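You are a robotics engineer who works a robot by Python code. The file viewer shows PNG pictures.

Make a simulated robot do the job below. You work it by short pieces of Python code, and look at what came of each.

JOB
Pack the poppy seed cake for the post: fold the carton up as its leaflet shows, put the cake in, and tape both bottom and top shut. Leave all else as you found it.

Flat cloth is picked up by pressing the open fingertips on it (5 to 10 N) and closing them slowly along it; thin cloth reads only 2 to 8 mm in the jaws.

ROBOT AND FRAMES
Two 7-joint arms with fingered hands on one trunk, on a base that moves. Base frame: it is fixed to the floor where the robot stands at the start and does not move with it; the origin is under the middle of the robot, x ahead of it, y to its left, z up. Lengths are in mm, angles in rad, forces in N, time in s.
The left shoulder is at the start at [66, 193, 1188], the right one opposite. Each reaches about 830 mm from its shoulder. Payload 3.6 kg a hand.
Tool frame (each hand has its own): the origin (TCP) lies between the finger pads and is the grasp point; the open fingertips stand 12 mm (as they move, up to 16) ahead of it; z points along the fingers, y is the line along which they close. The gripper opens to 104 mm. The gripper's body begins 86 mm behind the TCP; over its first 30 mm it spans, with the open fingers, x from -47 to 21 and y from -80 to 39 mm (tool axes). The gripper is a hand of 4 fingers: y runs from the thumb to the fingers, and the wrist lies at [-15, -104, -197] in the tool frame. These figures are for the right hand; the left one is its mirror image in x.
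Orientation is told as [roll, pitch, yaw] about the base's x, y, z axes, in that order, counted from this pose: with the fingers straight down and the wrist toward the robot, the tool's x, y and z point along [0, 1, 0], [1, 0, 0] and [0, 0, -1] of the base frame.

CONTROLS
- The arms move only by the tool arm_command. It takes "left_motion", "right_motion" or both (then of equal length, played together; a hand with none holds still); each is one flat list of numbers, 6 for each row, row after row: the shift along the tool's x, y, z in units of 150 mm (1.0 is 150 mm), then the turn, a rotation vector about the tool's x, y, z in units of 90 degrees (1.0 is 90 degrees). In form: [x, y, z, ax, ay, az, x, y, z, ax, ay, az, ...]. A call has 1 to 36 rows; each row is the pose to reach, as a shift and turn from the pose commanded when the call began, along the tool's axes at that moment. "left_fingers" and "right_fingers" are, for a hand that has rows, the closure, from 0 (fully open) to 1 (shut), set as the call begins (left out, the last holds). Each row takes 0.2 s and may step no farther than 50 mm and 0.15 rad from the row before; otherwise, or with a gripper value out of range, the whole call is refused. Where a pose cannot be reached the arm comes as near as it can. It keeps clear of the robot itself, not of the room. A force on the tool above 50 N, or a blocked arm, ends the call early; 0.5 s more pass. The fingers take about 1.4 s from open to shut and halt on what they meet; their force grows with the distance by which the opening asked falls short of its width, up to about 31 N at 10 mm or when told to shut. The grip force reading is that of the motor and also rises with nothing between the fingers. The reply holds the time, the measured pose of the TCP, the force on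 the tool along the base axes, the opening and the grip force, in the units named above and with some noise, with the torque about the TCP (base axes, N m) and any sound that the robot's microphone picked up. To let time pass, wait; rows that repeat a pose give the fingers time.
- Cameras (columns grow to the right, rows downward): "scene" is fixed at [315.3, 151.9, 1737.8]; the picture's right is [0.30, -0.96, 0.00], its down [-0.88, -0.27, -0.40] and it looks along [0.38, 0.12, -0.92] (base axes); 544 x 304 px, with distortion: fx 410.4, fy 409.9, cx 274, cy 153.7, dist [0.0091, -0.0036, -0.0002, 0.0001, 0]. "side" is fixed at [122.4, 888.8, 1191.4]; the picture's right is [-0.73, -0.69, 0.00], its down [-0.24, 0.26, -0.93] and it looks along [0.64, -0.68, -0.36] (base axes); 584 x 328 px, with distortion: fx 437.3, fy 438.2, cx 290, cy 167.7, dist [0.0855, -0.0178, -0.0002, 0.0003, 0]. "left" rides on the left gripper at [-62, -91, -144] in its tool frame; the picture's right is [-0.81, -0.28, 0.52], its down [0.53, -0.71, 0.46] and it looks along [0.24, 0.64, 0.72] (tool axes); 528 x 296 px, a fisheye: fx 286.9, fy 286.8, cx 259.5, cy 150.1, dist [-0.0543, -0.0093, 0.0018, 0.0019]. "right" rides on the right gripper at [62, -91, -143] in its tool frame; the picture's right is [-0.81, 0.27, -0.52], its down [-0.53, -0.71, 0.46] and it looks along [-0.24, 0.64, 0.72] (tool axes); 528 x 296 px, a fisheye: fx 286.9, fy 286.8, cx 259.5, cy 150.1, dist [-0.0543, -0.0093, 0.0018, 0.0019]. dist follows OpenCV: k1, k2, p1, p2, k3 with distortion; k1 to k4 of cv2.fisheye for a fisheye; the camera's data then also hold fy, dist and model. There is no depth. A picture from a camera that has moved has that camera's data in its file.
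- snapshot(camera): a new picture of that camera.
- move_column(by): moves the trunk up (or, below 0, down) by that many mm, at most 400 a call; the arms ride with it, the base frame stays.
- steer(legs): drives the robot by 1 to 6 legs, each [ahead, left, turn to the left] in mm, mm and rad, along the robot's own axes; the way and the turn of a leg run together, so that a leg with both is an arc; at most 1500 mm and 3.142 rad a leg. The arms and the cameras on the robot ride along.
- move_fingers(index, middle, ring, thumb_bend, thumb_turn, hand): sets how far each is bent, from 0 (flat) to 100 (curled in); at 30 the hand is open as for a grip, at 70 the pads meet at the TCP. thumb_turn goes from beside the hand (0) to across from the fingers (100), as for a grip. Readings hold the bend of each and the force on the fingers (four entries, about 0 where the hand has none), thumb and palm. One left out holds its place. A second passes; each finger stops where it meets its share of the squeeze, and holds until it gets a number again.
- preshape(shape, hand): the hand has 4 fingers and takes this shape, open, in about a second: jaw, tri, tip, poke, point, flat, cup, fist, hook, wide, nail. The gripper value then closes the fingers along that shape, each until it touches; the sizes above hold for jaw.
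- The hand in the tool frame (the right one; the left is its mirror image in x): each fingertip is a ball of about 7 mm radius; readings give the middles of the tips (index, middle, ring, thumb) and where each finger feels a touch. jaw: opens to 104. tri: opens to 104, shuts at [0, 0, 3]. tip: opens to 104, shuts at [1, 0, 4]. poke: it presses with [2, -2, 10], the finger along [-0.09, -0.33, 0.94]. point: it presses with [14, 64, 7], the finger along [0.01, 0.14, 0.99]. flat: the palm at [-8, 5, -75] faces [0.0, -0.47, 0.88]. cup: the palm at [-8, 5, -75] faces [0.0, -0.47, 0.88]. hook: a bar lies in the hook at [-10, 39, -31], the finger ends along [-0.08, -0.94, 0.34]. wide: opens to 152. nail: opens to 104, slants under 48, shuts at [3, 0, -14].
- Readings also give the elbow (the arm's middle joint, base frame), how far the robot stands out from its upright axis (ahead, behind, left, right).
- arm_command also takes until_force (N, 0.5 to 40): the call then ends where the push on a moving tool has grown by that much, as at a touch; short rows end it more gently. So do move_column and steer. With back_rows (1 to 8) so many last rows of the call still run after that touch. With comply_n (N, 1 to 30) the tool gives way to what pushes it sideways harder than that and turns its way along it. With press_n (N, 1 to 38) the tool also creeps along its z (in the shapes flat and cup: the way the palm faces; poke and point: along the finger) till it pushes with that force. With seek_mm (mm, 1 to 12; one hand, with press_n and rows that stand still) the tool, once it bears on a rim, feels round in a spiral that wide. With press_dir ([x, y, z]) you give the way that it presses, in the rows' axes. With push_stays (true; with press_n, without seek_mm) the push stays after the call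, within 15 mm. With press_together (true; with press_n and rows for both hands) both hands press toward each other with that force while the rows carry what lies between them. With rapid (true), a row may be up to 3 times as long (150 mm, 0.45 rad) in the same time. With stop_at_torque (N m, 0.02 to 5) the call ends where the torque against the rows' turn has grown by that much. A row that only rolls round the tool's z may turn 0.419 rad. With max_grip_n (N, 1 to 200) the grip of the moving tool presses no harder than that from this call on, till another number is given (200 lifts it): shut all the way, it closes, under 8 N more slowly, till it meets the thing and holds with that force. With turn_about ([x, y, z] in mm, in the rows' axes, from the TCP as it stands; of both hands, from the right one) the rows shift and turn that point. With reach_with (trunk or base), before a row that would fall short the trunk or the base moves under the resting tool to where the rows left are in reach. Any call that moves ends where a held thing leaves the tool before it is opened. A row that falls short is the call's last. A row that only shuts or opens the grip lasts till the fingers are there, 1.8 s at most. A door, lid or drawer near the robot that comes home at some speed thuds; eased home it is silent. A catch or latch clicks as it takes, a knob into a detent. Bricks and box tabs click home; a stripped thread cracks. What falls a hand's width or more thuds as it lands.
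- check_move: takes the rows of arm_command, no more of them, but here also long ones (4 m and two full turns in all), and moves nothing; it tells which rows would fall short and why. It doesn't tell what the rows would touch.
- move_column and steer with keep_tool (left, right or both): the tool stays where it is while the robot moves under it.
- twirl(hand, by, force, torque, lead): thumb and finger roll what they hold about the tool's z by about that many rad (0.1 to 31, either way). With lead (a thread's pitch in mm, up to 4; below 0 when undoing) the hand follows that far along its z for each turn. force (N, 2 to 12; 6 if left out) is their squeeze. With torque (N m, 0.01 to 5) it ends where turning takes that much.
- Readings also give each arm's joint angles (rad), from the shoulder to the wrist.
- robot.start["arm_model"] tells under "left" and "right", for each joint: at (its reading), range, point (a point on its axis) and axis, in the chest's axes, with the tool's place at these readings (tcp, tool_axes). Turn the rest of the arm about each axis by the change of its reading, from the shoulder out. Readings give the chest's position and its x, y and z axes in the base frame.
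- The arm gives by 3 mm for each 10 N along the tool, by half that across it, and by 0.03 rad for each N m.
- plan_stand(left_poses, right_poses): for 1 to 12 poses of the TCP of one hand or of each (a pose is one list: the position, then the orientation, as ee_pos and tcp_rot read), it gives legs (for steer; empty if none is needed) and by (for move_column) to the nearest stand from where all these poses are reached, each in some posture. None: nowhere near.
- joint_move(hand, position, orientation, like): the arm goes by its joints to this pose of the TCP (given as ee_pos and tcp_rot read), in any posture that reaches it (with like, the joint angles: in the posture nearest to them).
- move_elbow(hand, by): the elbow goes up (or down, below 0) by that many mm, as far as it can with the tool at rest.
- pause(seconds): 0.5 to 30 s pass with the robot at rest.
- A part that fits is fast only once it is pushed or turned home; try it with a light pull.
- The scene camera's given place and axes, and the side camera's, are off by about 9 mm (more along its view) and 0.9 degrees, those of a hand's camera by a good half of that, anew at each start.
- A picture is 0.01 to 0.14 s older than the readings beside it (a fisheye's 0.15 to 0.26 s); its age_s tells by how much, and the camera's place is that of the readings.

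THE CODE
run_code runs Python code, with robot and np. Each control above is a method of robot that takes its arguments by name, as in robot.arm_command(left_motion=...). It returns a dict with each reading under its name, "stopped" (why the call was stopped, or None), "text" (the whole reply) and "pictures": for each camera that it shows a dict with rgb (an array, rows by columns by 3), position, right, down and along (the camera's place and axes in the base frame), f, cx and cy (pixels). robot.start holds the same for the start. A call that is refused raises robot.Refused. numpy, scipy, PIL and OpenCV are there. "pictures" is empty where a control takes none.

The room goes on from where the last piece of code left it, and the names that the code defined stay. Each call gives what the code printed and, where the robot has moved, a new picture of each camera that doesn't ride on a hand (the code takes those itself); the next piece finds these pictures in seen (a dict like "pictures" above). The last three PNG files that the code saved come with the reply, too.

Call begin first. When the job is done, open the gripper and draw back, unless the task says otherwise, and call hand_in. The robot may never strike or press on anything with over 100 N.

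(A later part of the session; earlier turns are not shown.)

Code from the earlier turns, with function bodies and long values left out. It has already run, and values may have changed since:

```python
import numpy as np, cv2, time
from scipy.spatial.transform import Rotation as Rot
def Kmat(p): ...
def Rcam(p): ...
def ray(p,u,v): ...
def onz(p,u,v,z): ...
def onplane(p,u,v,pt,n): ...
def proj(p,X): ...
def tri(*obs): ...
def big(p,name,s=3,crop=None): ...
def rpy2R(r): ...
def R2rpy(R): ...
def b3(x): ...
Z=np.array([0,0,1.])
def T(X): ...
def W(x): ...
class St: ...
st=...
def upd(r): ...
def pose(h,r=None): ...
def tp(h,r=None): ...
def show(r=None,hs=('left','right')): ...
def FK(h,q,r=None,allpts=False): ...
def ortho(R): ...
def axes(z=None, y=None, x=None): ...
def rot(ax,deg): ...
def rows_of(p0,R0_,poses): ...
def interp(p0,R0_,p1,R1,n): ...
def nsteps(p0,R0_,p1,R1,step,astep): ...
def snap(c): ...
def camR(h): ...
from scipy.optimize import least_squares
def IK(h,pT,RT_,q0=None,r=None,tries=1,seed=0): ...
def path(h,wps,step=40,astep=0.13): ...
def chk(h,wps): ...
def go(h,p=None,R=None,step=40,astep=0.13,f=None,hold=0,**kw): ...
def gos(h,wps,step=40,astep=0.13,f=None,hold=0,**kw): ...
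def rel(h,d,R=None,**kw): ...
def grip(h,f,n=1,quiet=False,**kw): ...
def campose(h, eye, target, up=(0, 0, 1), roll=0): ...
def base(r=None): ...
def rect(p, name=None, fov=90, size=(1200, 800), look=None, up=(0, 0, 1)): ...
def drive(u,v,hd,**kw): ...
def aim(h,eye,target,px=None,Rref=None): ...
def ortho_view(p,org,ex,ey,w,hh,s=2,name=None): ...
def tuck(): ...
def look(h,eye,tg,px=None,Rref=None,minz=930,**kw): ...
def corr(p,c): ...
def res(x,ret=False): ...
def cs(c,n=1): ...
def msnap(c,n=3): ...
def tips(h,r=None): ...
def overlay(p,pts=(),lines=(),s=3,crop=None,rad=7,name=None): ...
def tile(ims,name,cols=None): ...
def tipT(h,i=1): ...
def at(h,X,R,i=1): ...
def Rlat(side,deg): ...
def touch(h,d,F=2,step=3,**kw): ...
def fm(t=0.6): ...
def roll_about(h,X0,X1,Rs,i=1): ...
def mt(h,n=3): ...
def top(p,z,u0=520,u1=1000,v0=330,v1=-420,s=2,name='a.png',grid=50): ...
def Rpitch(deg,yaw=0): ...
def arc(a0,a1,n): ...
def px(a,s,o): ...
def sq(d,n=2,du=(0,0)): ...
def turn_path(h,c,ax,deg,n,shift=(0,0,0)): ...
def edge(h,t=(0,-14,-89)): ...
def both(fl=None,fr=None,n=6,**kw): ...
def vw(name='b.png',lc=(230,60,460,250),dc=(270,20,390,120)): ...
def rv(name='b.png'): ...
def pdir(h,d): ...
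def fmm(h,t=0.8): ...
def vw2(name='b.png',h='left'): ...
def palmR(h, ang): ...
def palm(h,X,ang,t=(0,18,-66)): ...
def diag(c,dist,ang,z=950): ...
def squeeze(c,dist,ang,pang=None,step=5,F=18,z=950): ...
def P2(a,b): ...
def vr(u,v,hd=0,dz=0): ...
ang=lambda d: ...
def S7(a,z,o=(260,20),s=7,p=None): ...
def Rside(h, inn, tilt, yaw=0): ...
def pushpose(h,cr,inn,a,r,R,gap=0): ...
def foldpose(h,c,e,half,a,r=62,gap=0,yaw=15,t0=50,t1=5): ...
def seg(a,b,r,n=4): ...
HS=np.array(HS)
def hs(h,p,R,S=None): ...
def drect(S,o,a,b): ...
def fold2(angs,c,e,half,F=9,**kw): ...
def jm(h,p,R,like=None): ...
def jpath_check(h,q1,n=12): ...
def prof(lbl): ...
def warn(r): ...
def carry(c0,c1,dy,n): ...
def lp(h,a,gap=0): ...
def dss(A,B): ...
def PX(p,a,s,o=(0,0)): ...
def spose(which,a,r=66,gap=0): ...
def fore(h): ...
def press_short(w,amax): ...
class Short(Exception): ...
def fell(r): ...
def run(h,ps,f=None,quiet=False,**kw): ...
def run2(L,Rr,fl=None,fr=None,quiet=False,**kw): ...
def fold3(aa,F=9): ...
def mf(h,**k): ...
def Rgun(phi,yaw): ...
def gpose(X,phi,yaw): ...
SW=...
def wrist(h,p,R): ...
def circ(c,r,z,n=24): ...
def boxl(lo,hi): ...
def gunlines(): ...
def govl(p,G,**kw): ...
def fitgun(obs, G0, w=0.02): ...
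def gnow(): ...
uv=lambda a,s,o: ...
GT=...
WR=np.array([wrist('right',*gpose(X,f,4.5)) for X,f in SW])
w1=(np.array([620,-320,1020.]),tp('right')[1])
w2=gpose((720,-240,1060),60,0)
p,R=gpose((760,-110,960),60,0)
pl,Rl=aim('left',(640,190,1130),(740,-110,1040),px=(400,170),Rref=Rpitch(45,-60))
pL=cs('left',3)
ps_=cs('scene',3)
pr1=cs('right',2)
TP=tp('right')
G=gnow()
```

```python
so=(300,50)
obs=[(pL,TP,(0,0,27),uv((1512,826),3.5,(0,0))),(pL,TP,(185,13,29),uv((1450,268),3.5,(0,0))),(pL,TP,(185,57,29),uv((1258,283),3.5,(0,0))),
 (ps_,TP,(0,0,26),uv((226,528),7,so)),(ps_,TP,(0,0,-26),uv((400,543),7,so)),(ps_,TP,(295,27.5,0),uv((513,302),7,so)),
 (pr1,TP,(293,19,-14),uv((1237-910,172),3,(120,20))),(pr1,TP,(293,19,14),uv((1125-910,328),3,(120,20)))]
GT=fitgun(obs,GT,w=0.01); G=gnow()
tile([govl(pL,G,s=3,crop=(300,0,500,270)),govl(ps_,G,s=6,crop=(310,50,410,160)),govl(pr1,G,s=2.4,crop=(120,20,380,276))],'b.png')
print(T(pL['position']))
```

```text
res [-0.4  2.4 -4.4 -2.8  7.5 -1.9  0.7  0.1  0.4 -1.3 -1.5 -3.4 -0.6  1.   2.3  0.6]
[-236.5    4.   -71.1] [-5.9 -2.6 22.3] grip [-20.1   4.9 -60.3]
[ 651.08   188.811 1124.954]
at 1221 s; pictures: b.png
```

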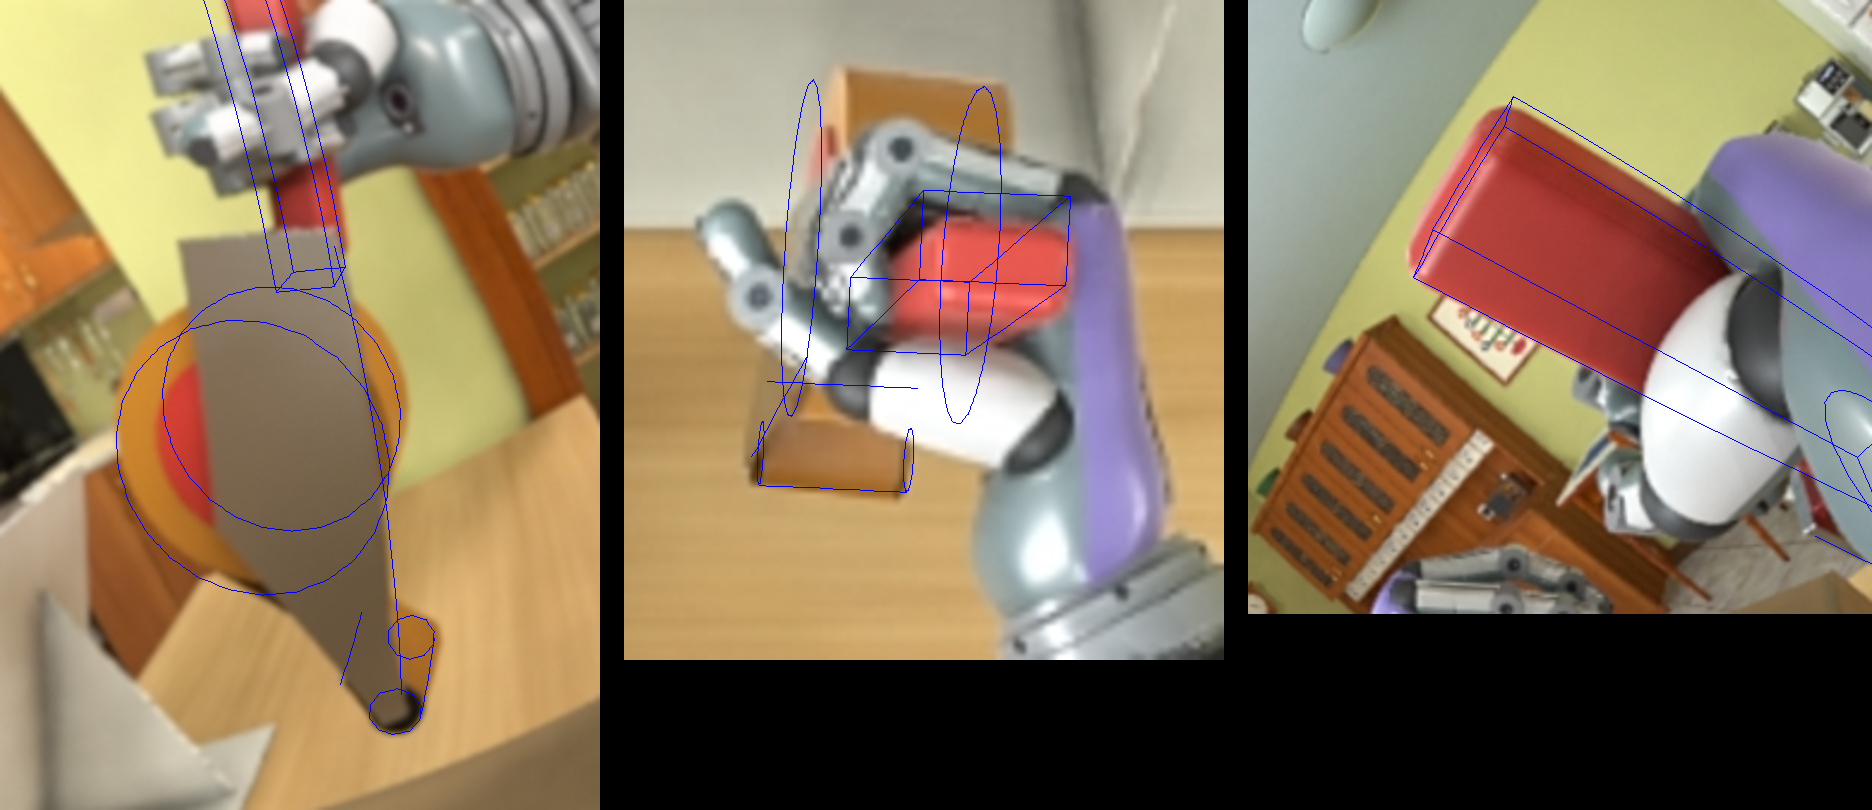

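```python
YAW=4.5
SW=[((897,104,942),90),((883,103,985),90),((868,102,1001),88),((800,97,1001),75),((720,90,1001),60),((630,83,1001),42),((613,82,975),40),((613,82,914),40),((608,82,914),70)]
WR=np.array([wrist('right',*gpose(X,f,YAW)) for X,f in SW]); print(WR.round())
def Rknuck(yaw):
    f=rot(Z,yaw)@np.array([0,-1,0.]); n=-Z; a=np.radians(24)
    return axes(z=np.cos(a)*n+np.sin(a)*f,y=-np.sin(a)*n+np.cos(a)*f)
KN=np.array([10,4.5,-29.])
def knpose(X,yaw=25): return at('left',X,Rknuck(yaw),KN)
for (u,v,dz),idx in (((170,130,0),range(0,5)),((30,130,0),range(3,9)),((60,90,60),range(3,9))):
  r=vr(u,v,0,dz); print('stand',u,v,dz,'left',[(e,q.round(2)) for e,q in IK('left',*knpose((800,110,990)),r=r)])
  for q0 in ([1.6,0.3,-0.7,0.9,2.0,-0.5,0.3],[1.6,0.3,-0.7,0.9,-1.1,0.5,-2.8]):
    q=q0
    for i in idx:
        e,q=IK('right',*gpose(*SW[i],YAW),q0=q,r=r)[0]; print('  ',i,e,q.round(2),T(FK('right',q,r,True)[2][3]).round(0))
    print()
```

```text
[[ 779.    9. 1174.]
 [ 765.    8. 1217.]
 [ 742.    7. 1228.]
 [ 627.   -2. 1193.]
 [ 503.  -13. 1139.]
 [ 382.  -22. 1063.]
 [ 363.  -23. 1029.]
 [ 363.  -23.  968.]
 [ 419.  -18. 1089.]]
stand 170 130 0 left [(0.0, array([ 1.34,  0.28, -0.65,  1.32,  1.3 , -1.03, -0.65]))]
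   0 0.0 [ 1.66  0.26 -0.86  1.06  1.07 -0.37  1.53] [ 530. -121. 1104.]
   1 0.0 [ 1.69  0.29 -0.82  1.16  0.96 -0.49  1.67] [ 532. -129. 1114.]
   2 0.0 [ 1.65  0.32 -0.77  1.31  0.84 -0.54  1.77] [ 526. -141. 1104.]
   3 0.0 [ 1.27  0.38 -0.55  1.91  0.46 -0.63  1.88] [ 469. -164. 1011.]
   4 0.0 [ 0.85  0.4  -0.44  2.39  0.2  -0.54  1.82] [ 373. -173.  936.]

   0 0.0 [ 1.59  0.2  -0.68  1.06 -2.12  0.46 -1.73] [ 527. -105. 1087.]
   1 0.0 [ 1.63  0.22 -0.65  1.16 -2.23  0.57 -1.59] [ 530. -111. 1097.]
   2 0.0 [ 1.58  0.25 -0.62  1.31 -2.32  0.62 -1.5 ] [ 524. -121. 1086.]
   3 0.0 [ 1.22  0.3  -0.46  1.91 -2.63  0.68 -1.4 ] [ 465. -142.  997.]
   4 0.0 [ 0.82  0.34 -0.39  2.38 -2.84  0.56 -1.47] [ 368. -154.  926.]

stand 30 130 0 left [(31.5, array([ 1.8 , -0.04, -0.77,  0.19,  1.76, -0.89, -1.34]))]
   3 0.0 [ 1.52  0.14 -0.44  1.17  1.07 -0.43  1.06] [ 381.  -91. 1067.]
   4 0.0 [ 1.07  0.18 -0.32  1.83  0.86 -0.41  1.07] [ 298. -108.  959.]
   5 0.0 [ 0.69  0.45 -0.46  2.23  0.78  0.05  1.01] [ 189. -187.  923.]
   6 0.0 [ 0.61  0.54 -0.53  2.23  0.72  0.22  1.01] [ 164. -209.  927.]
   7 0.0 [ 0.58  0.6  -0.65  2.09  0.63  0.46  1.06] [ 155. -222.  932.]
   8 0.0 [ 0.78  0.3  -0.36  2.13  0.53 -0.48  1.47] [ 220. -144.  919.]

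   3 0.0 [ 1.9   0.43 -1.35  1.17 -0.67 -0.1  -2.69] [ 390. -167. 1165.]
   4 0.0 [ 1.66  0.72 -1.28  1.83 -0.91 -0.46 -2.77] [ 335. -247. 1114.]
   5 0.0 [ 1.37  0.91 -1.32  2.23 -1.45 -0.77 -2.74] [ 271. -290. 1070.]
   6 0.0 [ 1.3   0.92 -1.38  2.23 -1.62 -0.85 -2.7 ] [ 259. -292. 1058.]
   7 0.0 [ 1.23  0.87 -1.47  2.09 -1.81 -0.96 -2.58] [ 255. -282. 1039.]
   8 0.0 [ 1.68  0.88 -1.55  2.13 -0.78 -0.71 -2.81] [ 306. -283. 1122.]

stand 60 90 60 left [(17.2, array([ 1.71,  0.03, -0.89,  0.19,  1.95, -0.94, -1.48]))]
   3 0.0 [ 1.72  0.4  -1.26  1.3   2.52  0.22  0.22] [ 413. -198. 1174.]
   4 0.0 [ 1.42  0.62 -1.18  1.87  2.14  0.5   0.23] [ 355. -260. 1110.]
   5 0.0 [ 1.17  0.77 -1.34  2.18  1.51  0.81  0.33] [ 293. -298. 1076.]
   6 0.0 [ 1.12  0.77 -1.41  2.15  1.35  0.89  0.38] [ 280. -299. 1066.]
   7 0.0 [ 1.08  0.73 -1.5   1.97  1.19  1.01  0.51] [ 276. -287. 1051.]
   8 0.0 [ 1.3   0.74 -1.33  2.12  2.23  0.69  0.14] [ 318. -290. 1094.]

   3 0.0 [ 1.72  0.4  -1.27  1.3  -0.62 -0.23 -2.91] [ 414. -198. 1174.]
   4 0.0 [ 1.42  0.62 -1.18  1.87 -1.   -0.5  -2.91] [ 355. -260. 1111.]
   5 0.0 [ 1.16  0.76 -1.33  2.18 -1.63 -0.8  -2.81] [ 291. -297. 1074.]
   6 0.0 [ 1.11  0.77 -1.4   2.15 -1.8  -0.89 -2.76] [ 279. -298. 1064.]
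   7 0.0 [ 1.07  0.72 -1.49  1.97 -1.96 -1.01 -2.63] [ 275. -287. 1050.]
   8 0.0 [ 1.45  0.75 -1.5   2.12 -0.93 -0.79 -2.9 ] [ 335. -294. 1122.]
at 1221 s; pictures: none, as the robot has not moved
```

```python
go('left',(680,300,1130),Rknuck(35),quiet=True)
go('right',*gpose((760,-170,980),65,0),quiet=True); show(hs=('right',))
p,R=tp('right'); q=np.array(st.r['right_joint angles'])
e,qf=IK('right',p,R,q0=[q[0]-0.15,q[1]-0.15,q[2]+0.15,q[3],0.3,-0.3,2.1])[0]; print(e,qf.round(2))
def gswing(q1,n=12):
    q0=np.array(st.r['right_joint angles']); o=[]
    for k in range(n+1):
        P,R=FK('right',q0+(np.array(q1)-q0)*k/n); o.append(T(P+R@GT['p']))
    o=np.array(o); return o.min(0).round(),o.max(0).round()
print(gswing(qf))
```

```text
right T [ 703.2 -113.5 1215.3] x [-0.32 -0.04  0.95] y [ 0.88 -0.38  0.28] z [0.35 0.92 0.16] F [-0.3 -0.4 -4.6] M [0.24 0.18 0.01] gap 33.3 gf 41.8 ff [9.5, 21.8, 19.1, 0.1, 0.0, 32.5] q [ 1.07  1.02 -0.48  1.84  2.86 -0.06 -0.22]
  > right_touch: [[4.7, -11.4, -48.8], [-10.0, -15.2, -46.6], [-23.9, -15.4, -50.4], -]
0.0 [ 1.1   1.05 -0.54  1.84  0.4   0.06  2.26]
(array([ 755., -180.,  974.]), array([ 760., -170.,  982.]))
at 1224 s; pictures: scene, side
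```

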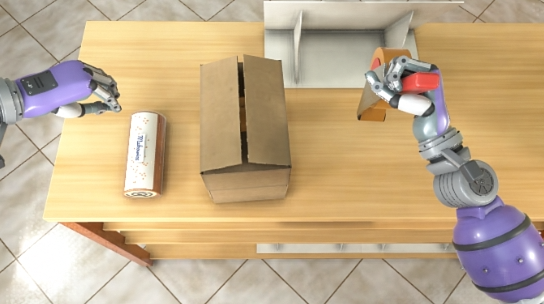

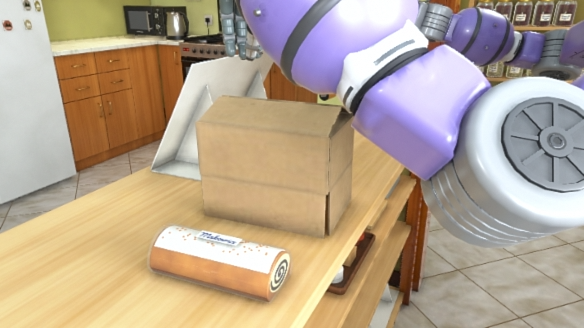

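```python
jm('right',p,R,[1.05,0.98,-0.45,1.84,0.9,-0.1,1.75])
upd(robot.move_elbow(hand='right',by=-50)); show(hs=('right',))
upd(robot.preshape(shape='hook',hand='left')); grip('left',1,n=8,max_grip_n=200); print(st.r['left_fingertips'])
upd(robot.move_column(by=75)); drive(195,70,0); show(); print(T(st.r['chest position']),st.r['trunk travel left (down, up)'],gnow()[0])
SW=[((900,104,1030),86),((900,104,942),86),((883,103,985),86),((868,102,1001),86),((800,97,1001),75),((720,90,1001),60),((630,83,1001),45),((613,82,975),45),((613,82,914),45),((608,82,914),70)]
print(chk('right',[gpose(X,f,YAW) for X,f in SW])); print(chk('left',[knpose((765,94,1040),40),knpose((765,94,990),40),knpose((760,160,990),40)]))
```

```text
Traceback (most recent call last):
  File "code165", line 2, in <module>
    jm('right',p,R,[1.05,0.98,-0.45,1.84,0.9,-0.1,1.75])
    ~~^^^^^^^^^^^^^^^^^^^^^^^^^^^^^^^^^^^^^^^^^^^^^^^^^^
  File "code115", line 8, in jm
    r=upd(robot.joint_move(**a)); show(r,(h,)); return r
          ~~~~~~~~~~~~~~~~^^^^^
Refused: it found no way there; nothing moved
at 1224 s; pictures: scene, side
```

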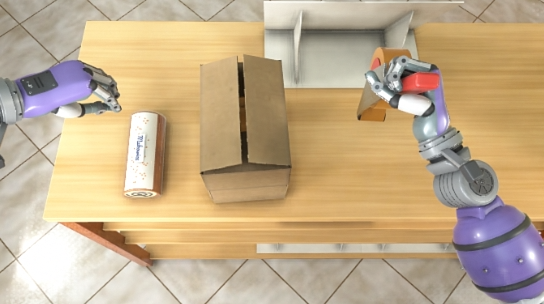

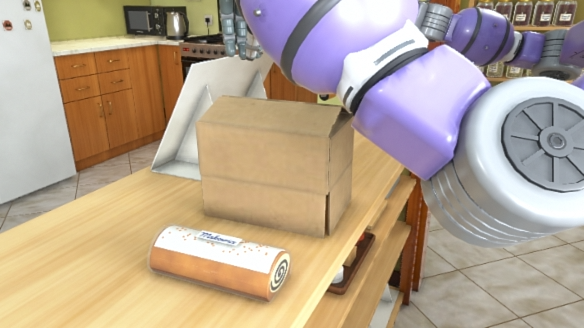

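```python
e,qf=IK('right',*gpose((770,-150,1000),78,0),q0=[1.0,0.6,-0.2,1.8,0.7,-0.45,1.9])[0]; print(e,qf.round(2),gswing(qf))
try: jm('right',*gpose((770,-150,1000),78,0),qf)
except robot.Refused as ex: print(ex)
```

```text
0.0 [ 1.25  0.68 -0.29  1.65  1.27 -0.56  1.26] (array([ 758., -170.,  981.]), array([ 775., -135., 1013.]))
right T [ 767.   -93.6 1239.1] x [-0.11 -0.04  0.99] y [ 0.92 -0.38  0.08] z [0.37 0.92 0.08] F [-0.3 -0.2 -3.3] M [0.23 0.07 0.02] gap 33.4 gf 39.4 ff [9.2, 21.0, 18.9, 0.0, 0.0, 31.0] q [ 1.37  0.86 -0.58  1.64  1.37 -0.35  1.36]
  > right_touch: [[5.3, -11.8, -48.8], [-9.9, -15.3, -47.4], [-23.8, -15.5, -50.9], -]
at 1226 s; pictures: scene, side
```

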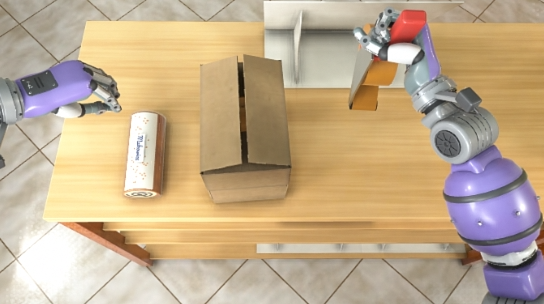

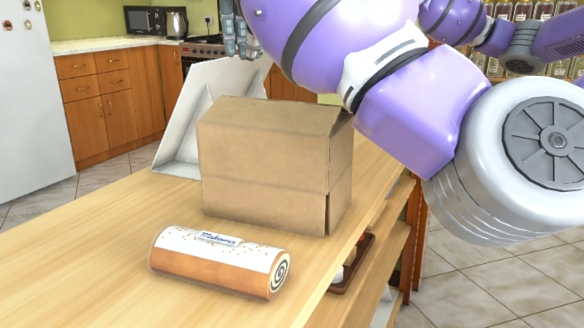

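```python
mf('right',index=100,middle=100,ring=100)
upd(robot.preshape(shape='hook',hand='left')); grip('left',1,n=8,max_grip_n=200); print(st.r['left_fingertips'])
go('right',*gpose((720,-130,990),78,0),quiet=True)
upd(robot.move_column(by=75)); drive(195,70,0); show(); print(T(st.r['chest position']),st.r['trunk travel left (down, up)'],gnow()[0])
SW=[((800,104,1060),86),((900,104,1060),86),((900,104,942),86),((883,103,985),86),((868,102,1001),86),((800,97,1001),75),((720,90,1001),60),((630,83,1001),45),((613,82,975),45),((613,82,914),45),((608,82,914),70)]
print(chk('right',[gpose(X,f,YAW) for X,f in SW])); print(chk('left',[knpose((765,94,1040),40),knpose((765,94,990),40),knpose((760,160,990),40)]))
```

```text
{'index': 100, 'middle': 100, 'ring': 100} [93.0, 93.0, 95.0, 67.0, 100.0] [[5.4, -12.8, -45.3], [-8.9, -12.5, -45.7], [-25.1, -20.5, -54.0], [-19.0, -3.7, -3.6]] [11.2, 23.0, 23.7, 0.0, 0.0, 37.1] [[5.7, -10.7, -49.3], [-10.8, -13.6, -46.9], [-22.8, -15.2, -50.5], None] None
left T [ 680.   300.7 1130.8] x [0.82 0.57 0.01] y [ 0.52 -0.75  0.41] z [ 0.24 -0.33 -0.91] F [-0.  -0.1 -0.3] M [-0.04 -0.01  0.01] gap 0.0 gf 31.0 ff [0.0, 0.0, 0.1, 0.0, 0.0, 0.0] q [ 1.41  0.81 -0.32  1.59  1.61 -1.36 -0.49]
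  > right_touch: [[5.3, -10.8, -49.3], [-10.1, -14.3, -47.0], [-23.5, -15.6, -51.2], -]
[[-8.1, 0.1, -64.2], [10.1, -0.5, -63.0], [27.2, -0.9, -64.0], [-39.1, 52.5, -42.7]]
base (array([189.149,  73.221]), -0.0007000000000000339) None
left T [ 770.9  284.1 1206.8] x [0.82 0.58 0.  ] y [ 0.53 -0.74  0.41] z [ 0.24 -0.33 -0.91] F [-0.4  0.2  0.5] M [ 0.01 -0.   -0.02] gap 0.0 gf 31.1 ff [0.1, 0.0, 0.0, 0.0, 0.1, 0.1] q [ 1.26  0.68 -0.27  1.44  1.51 -1.42 -0.57]
right T [ 809.5  -89.9 1306.9] x [-0.11 -0.05  0.99] y [ 0.92 -0.39  0.08] z [0.38 0.92 0.08] F [ 0.6  0.9 -3.6] M [ 0.24  0.07 -0.01] gap 33.3 gf 47.6 ff [11.1, 22.0, 24.3, 0.0, 0.0, 36.6] q [ 0.98  0.65 -0.27  1.75  1.13 -0.55  1.36]
  > right_touch: [[4.3, -11.0, -49.1], [-9.7, -14.3, -46.9], [-22.9, -14.1, -51.3], -]
[ 205.63    71.686 1285.4  ] [-501.0, 35.0] [ 811.804 -146.094 1066.427]
['every row is in reach']
['every row is in reach']
at 1236 s; pictures: scene, side
```

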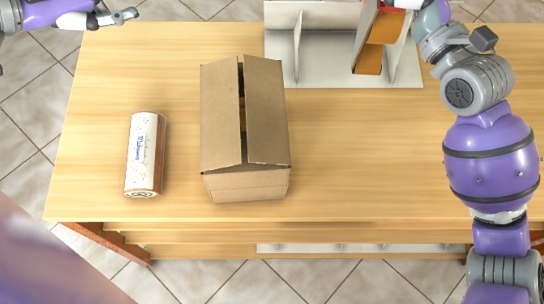

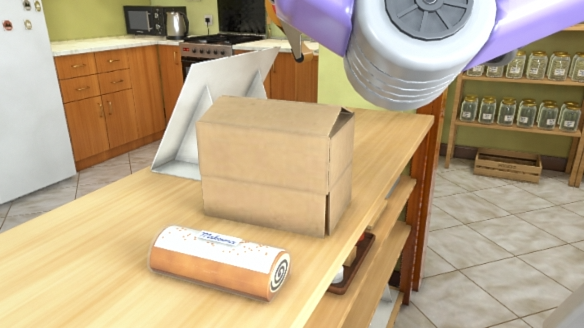

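```python
go('left',*knpose((760,94,1045),40),quiet=True)
r=go('left',*knpose((760,94,984),40),step=4,until_force=9); print(fmm('left'),st.r['left_fingertips'])
p,R=tp('left'); print('knuckle z',(p+R@KN).round(1))
gos('right',[gpose((850,-60,1070),80,YAW),gpose((872,102,1040),84,YAW)],step=20,quiet=True)
print('hands',dss(np.r_[hs('left',*tp('left')),fore('left')],np.r_[hs('right',*tp('right')),fore('right')]))
pL=cs('left',3); ps_=cs('scene',3); pd_=cs('side',3); pr1=cs('right',2); TP=tp('right'); G=gnow()
govl(pL,G,s=3.5,name='a.png'); tile([govl(ps_,G,s=6,crop=(170,0,320,150)),govl(pd_,G,s=6,crop=(170,0,320,150))],'b.png')
```

```text
left T [757.5  80.4 959.7] x [0.76 0.65 0.  ] y [ 0.59 -0.7   0.41] z [ 0.26 -0.31 -0.91] F [0.8 0.6 7.2] M [0.05 0.03 0.  ] gap 0.0 gf 31.3 ff [0.1, 7.0, 0.2, 0.0, 0.1, 0.0] q [ 0.82  0.36 -0.57  1.57  0.96 -0.85 -0.41]
  > left_touch: [-, [9.4, 6.3, -29.8], -, -]
  > right_touch: [[5.3, -10.8, -48.9], [-10.8, -14.0, -46.5], [-23.1, -14.9, -51.7], -]
(array([ 2.2, -0. ,  7.7]), array([ 0.12, -0.02,  0.01]), [0.1, 7.8, 0.2, 0.0, 0.1, 0.1]) [[-8.3, -1.2, -64.8], [9.1, -1.9, -68.2], [26.7, -4.3, -74.6], [-39.1, 52.5, -42.7]]
knuckle z [759.9  93.  987.9]
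hands 148.0315247953048
at 1247 s; pictures: scene, side, a.png, b.png
```

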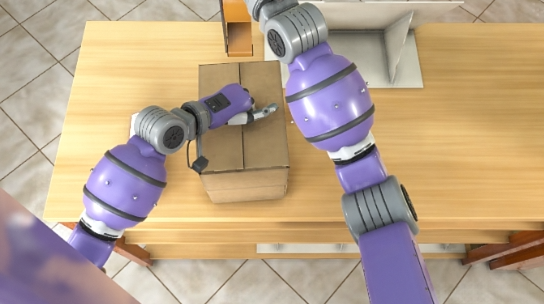

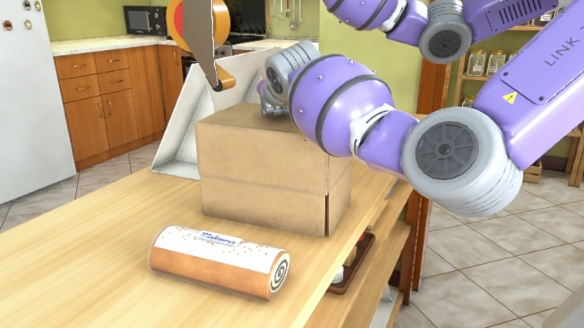

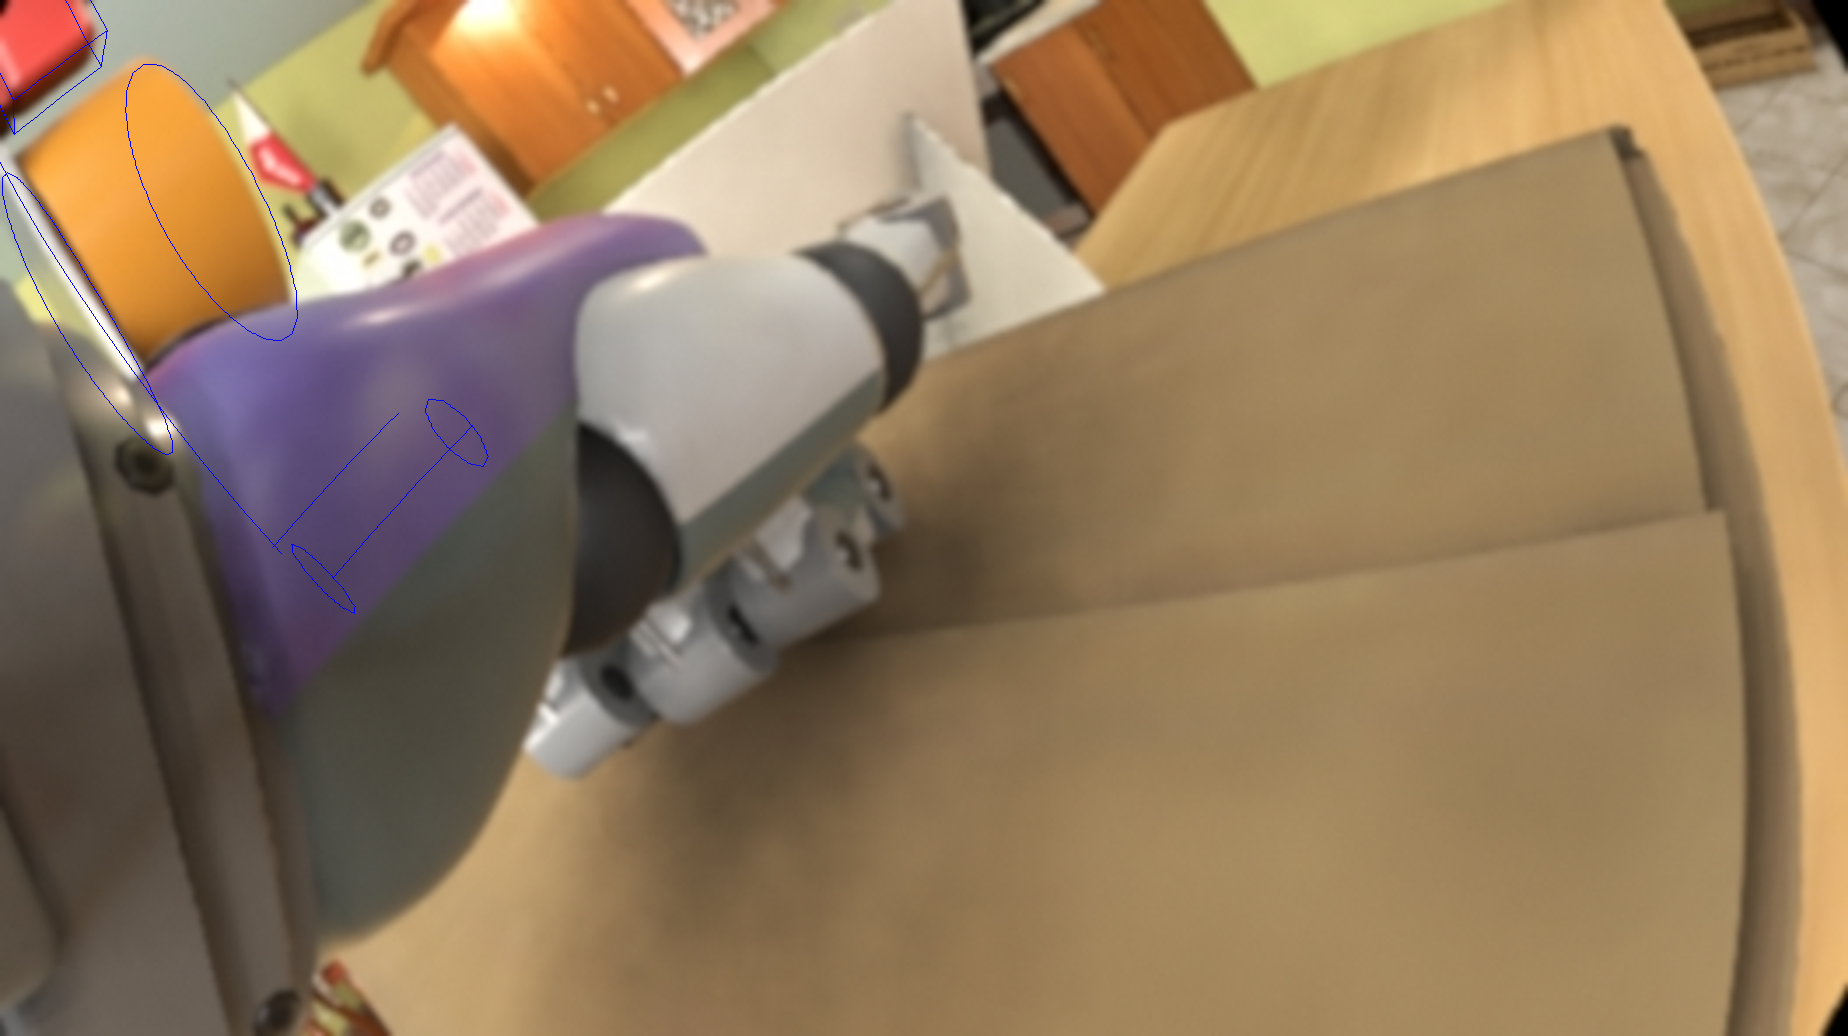

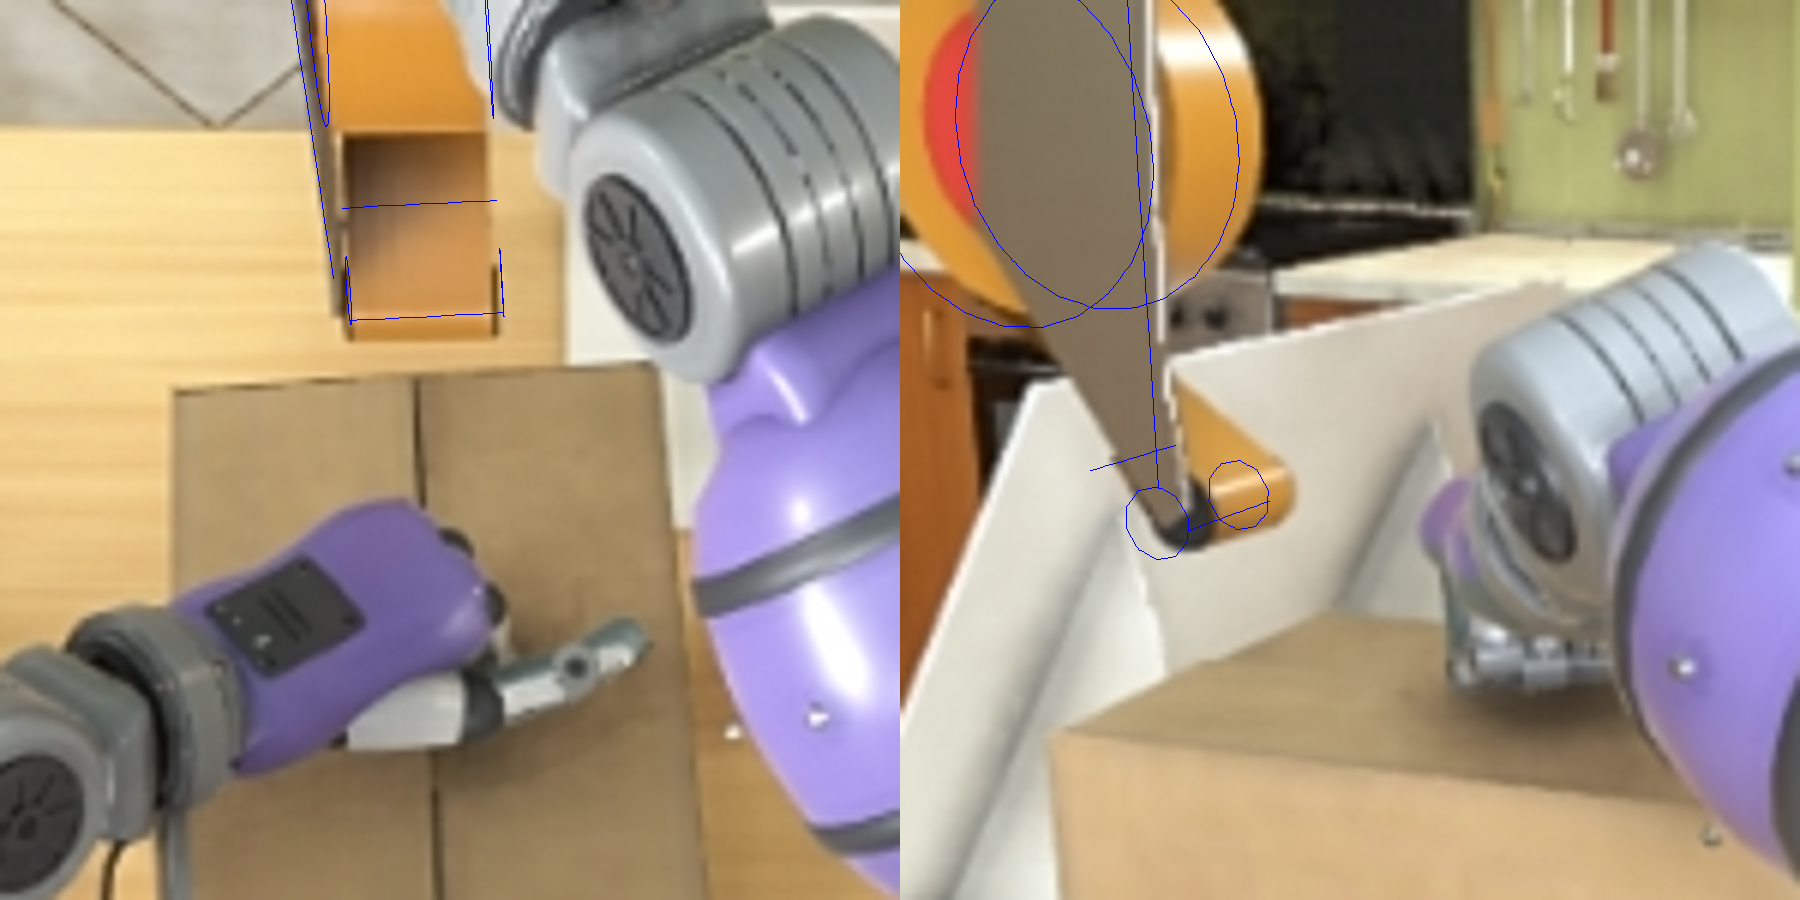

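```python
so=(170,0)
obs=[(ps_,TP,(0,0,26),uv((346,303),6,so)),(ps_,TP,(0,0,-26),uv((496,300),6,so)),(pd_,TP,(0,0,26),uv((284,516),6,so)),(pd_,TP,(0,0,-26),uv((365,494),6,so))]
c0=GT['p']+GT['R']@np.array([215,27,0.])
def fitroller(obs,G0,wg=1.0):
    c=np.array([215,27,0.])
    def mk(x):
        R=G0['R']@Rot.from_rotvec(x[3:]).as_matrix(); return G0['p']+G0['R']@c+x[:3]-R@c,R
    def f(x):
        p,R=mk(x); o=[]
        for pic,(P,Rt),g,uv_ in obs:
            X=P+Rt@(p+R@np.array(g,float)); o+=list((proj(pic,W(X))[0]-uv_)*np.linalg.norm(W(X)-pic['position'])/pic['f'])
        return np.r_[o,wg*x[:3],x[3:]*8]
    s=least_squares(f,np.zeros(6)); p,R=mk(s.x); print('res',s.fun[:-6].round(1),'change',s.x[:3].round(1),np.degrees(s.x[3:]).round(1),p.round(1)); return dict(p=p,R=R)
GT=fitroller(obs,GT,0.5); G=gnow(); print(G[0],G[1][:,2])
p,R=tp('left'); gos('left',[(p+[0,0,4],R),(p+[0,3.5,4],R),(p+[0,3.5,0],R)],step=3,quiet=True)
r=upd(robot.arm_command(left_motion=[0.]*6*10,press_n=14,press_dir=pdir('left',(0,0,-1)),push_stays=True)); show(r,('left',)); print(fmm('left'))
pL=cs('left',2); ps_=cs('scene',3); pd_=cs('side',3); pr1=cs('right',2)
tile([overlay(pL,s=1.8),govl(pr1,G,s=1.8)],'a.png'); tile([govl(ps_,G,s=4.2,crop=(150,0,350,210)),govl(pd_,G,s=4.2,crop=(150,30,380,240))],'b.png')
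```

```text
res [-0.4  1.5  1.2  0.9 -1.4  0.4 -0.8 -1.2] change [ 2.3  0.4 -0.7] [-1.   0.4  2.5] [-233.9   -5.2  -73.4]
[ 863.004  101.17  1041.045] [-0.063  0.998  0.007]
left T [755.6  85.1 960. ] x [0.76 0.65 0.  ] y [ 0.59 -0.7   0.41] z [ 0.27 -0.31 -0.91] F [-0.1 -1.3 13.1] M [ 0.18 -0.07  0.  ] gap 0.0 gf 30.9 ff [0.0, 13.9, 0.1, 0.0, 0.0, 0.1] q [ 0.82  0.37 -0.56  1.57  0.97 -0.84 -0.42]
  > left_touch: [-, [9.7, 8.6, -28.0], -, -]
  > right_touch: [[4.7, -10.9, -48.3], [-9.9, -14.3, -46.9], [-23.0, -14.9, -50.6], -]
(array([ 0.1, -1.7, 13.7]), array([ 0.17, -0.09,  0.01]), [0.0, 13.5, 0.1, 0.0, 0.0, 0.0])
at 1251 s; pictures: scene, side, a.png, b.png
```

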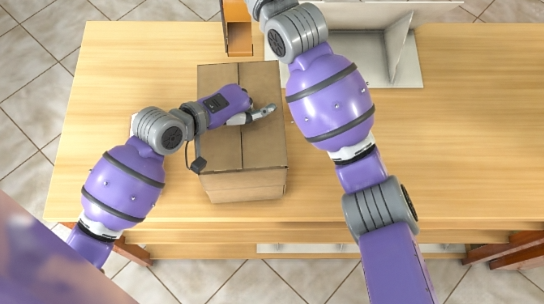

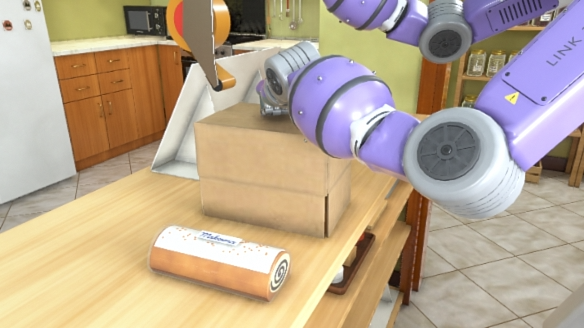

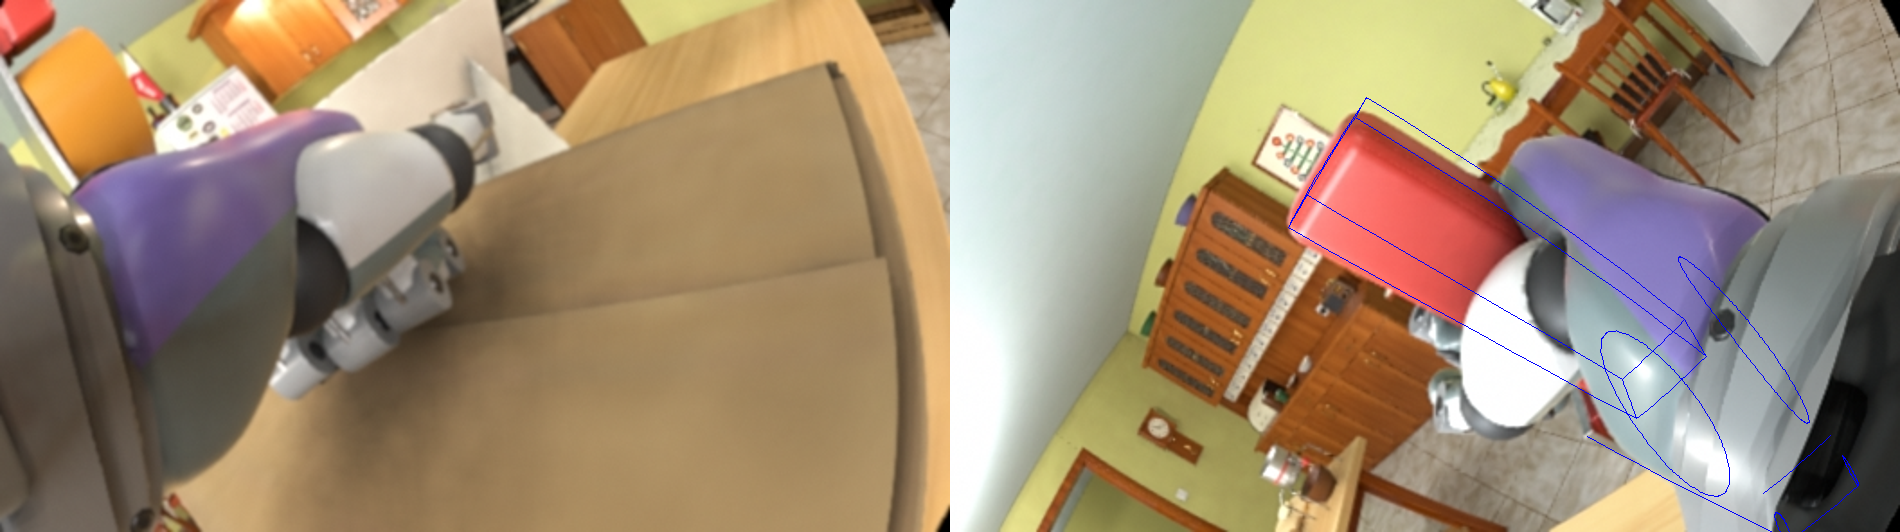

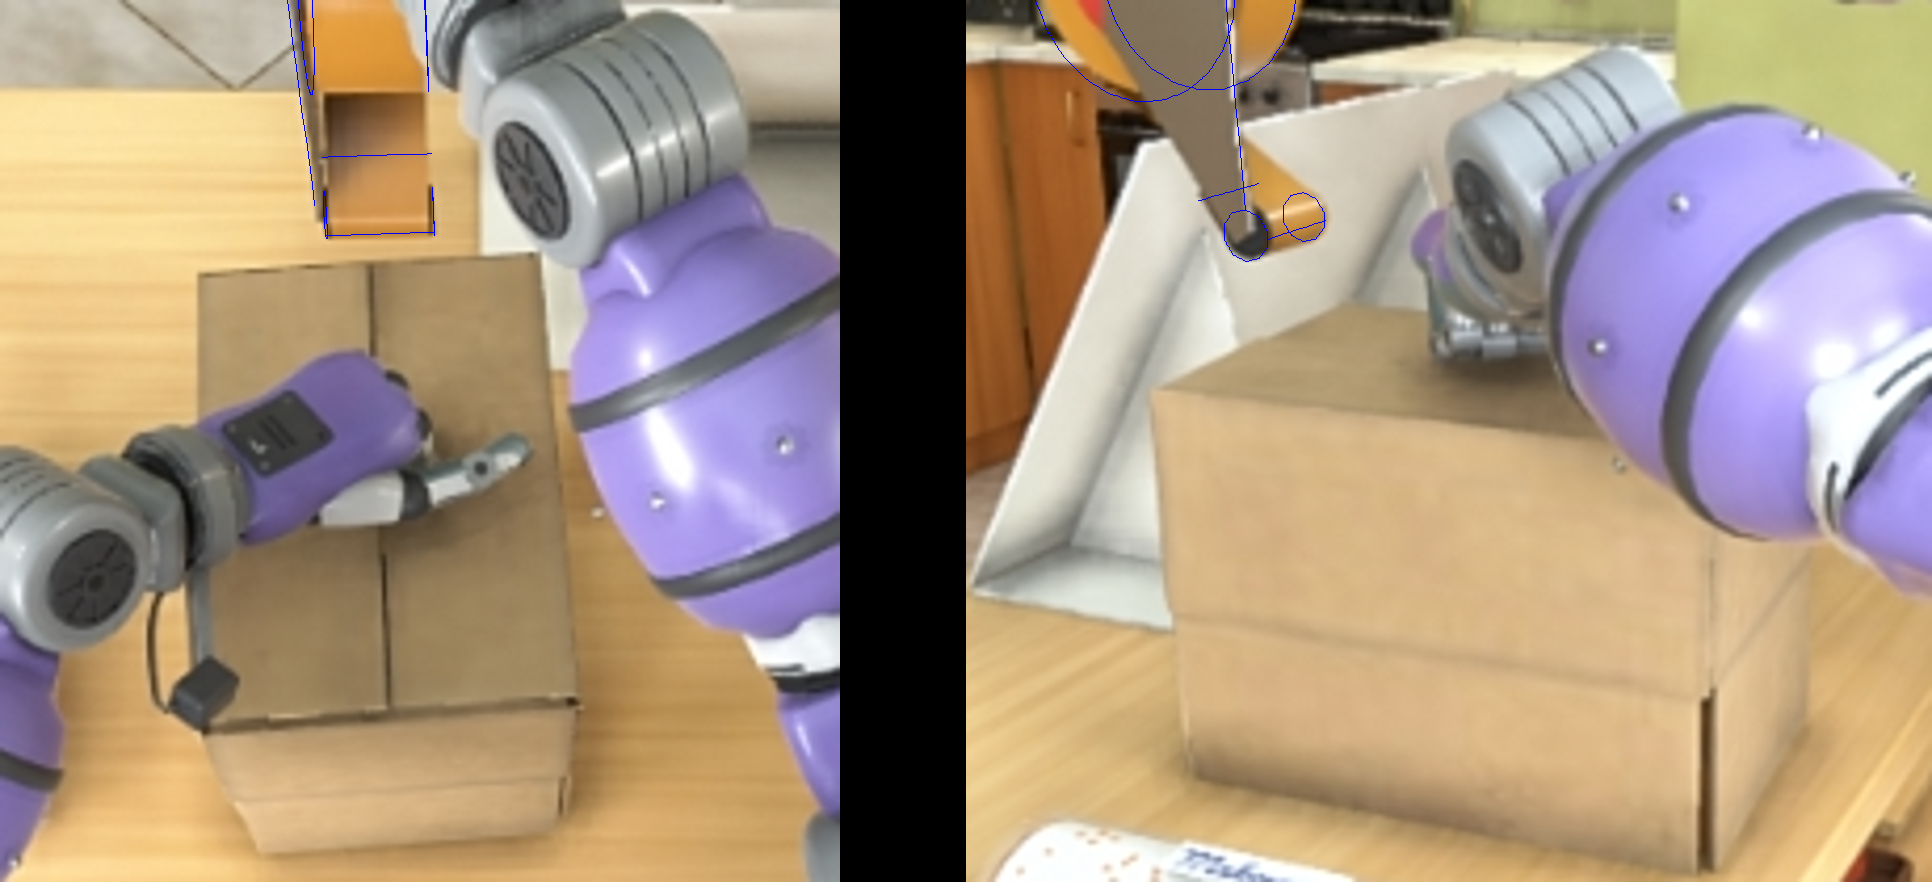

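```python
rel('left',(0,-4,0),step=2,quiet=True)
def lpush(F,n=8):
    r=upd(robot.arm_command(left_motion=[0.]*6*n,press_n=F,press_dir=pdir('left',(0,0,-1)),push_stays=True)); warn(r); print('left',fmm('left'))
lpush(14)
print(chk('right',[gpose((900,103,1040),92,YAW),gpose((900,103,942),92,YAW),gpose((880,103,995),92,YAW)]))
gos('right',[gpose((900,103,1040),92,YAW),gpose((900,103,1000),92,YAW)],step=10,astep=0.05,quiet=True)
go('right',*gpose((899,103,942),92,YAW),step=8,until_force=3)
ps_=cs('scene',3); pd_=cs('side',3); G=gnow(); print(G[0],fm())
tile([govl(ps_,G,s=4.2,crop=(150,0,350,210)),govl(pd_,G,s=4.2,crop=(120,30,350,240))],'b.png')
top(ps_,989.5,600,920,200,-10,4,'a.png',grid=20)
```

```text
left (array([ 1.3,  0.8, 13.8]), array([ 0.13, -0.05, -0.01]), [0.1, 14.2, 0.2, 0.1, 0.0, 0.1])
['every row is in reach']
right T [ 946.9  166.8 1173.1] x [ 0.1  -0.03  1.  ] y [ 0.95 -0.29 -0.1 ] z [ 0.29  0.96 -0.  ] F [-0.4  0.  -4.7] M [ 0.21  0.04 -0.02] gap 33.4 gf 46.8 ff [10.8, 21.3, 25.4, 0.0, 0.0, 35.9] q [ 1.4  -0.04 -0.65  0.63  1.56 -0.27  0.66]
  > left_touch: [-, [10.0, 8.2, -28.0], -, -]
  > right_touch: [[4.3, -10.5, -49.3], [-10.0, -13.9, -47.2], [-22.8, -15.7, -50.8], -]
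[898.244 104.138 941.11 ] (array([-0.2,  0.4, 14.2]), array([-0.2,  0.2, -4.6]))
at 1261 s; pictures: scene, side, b.png, a.png
```

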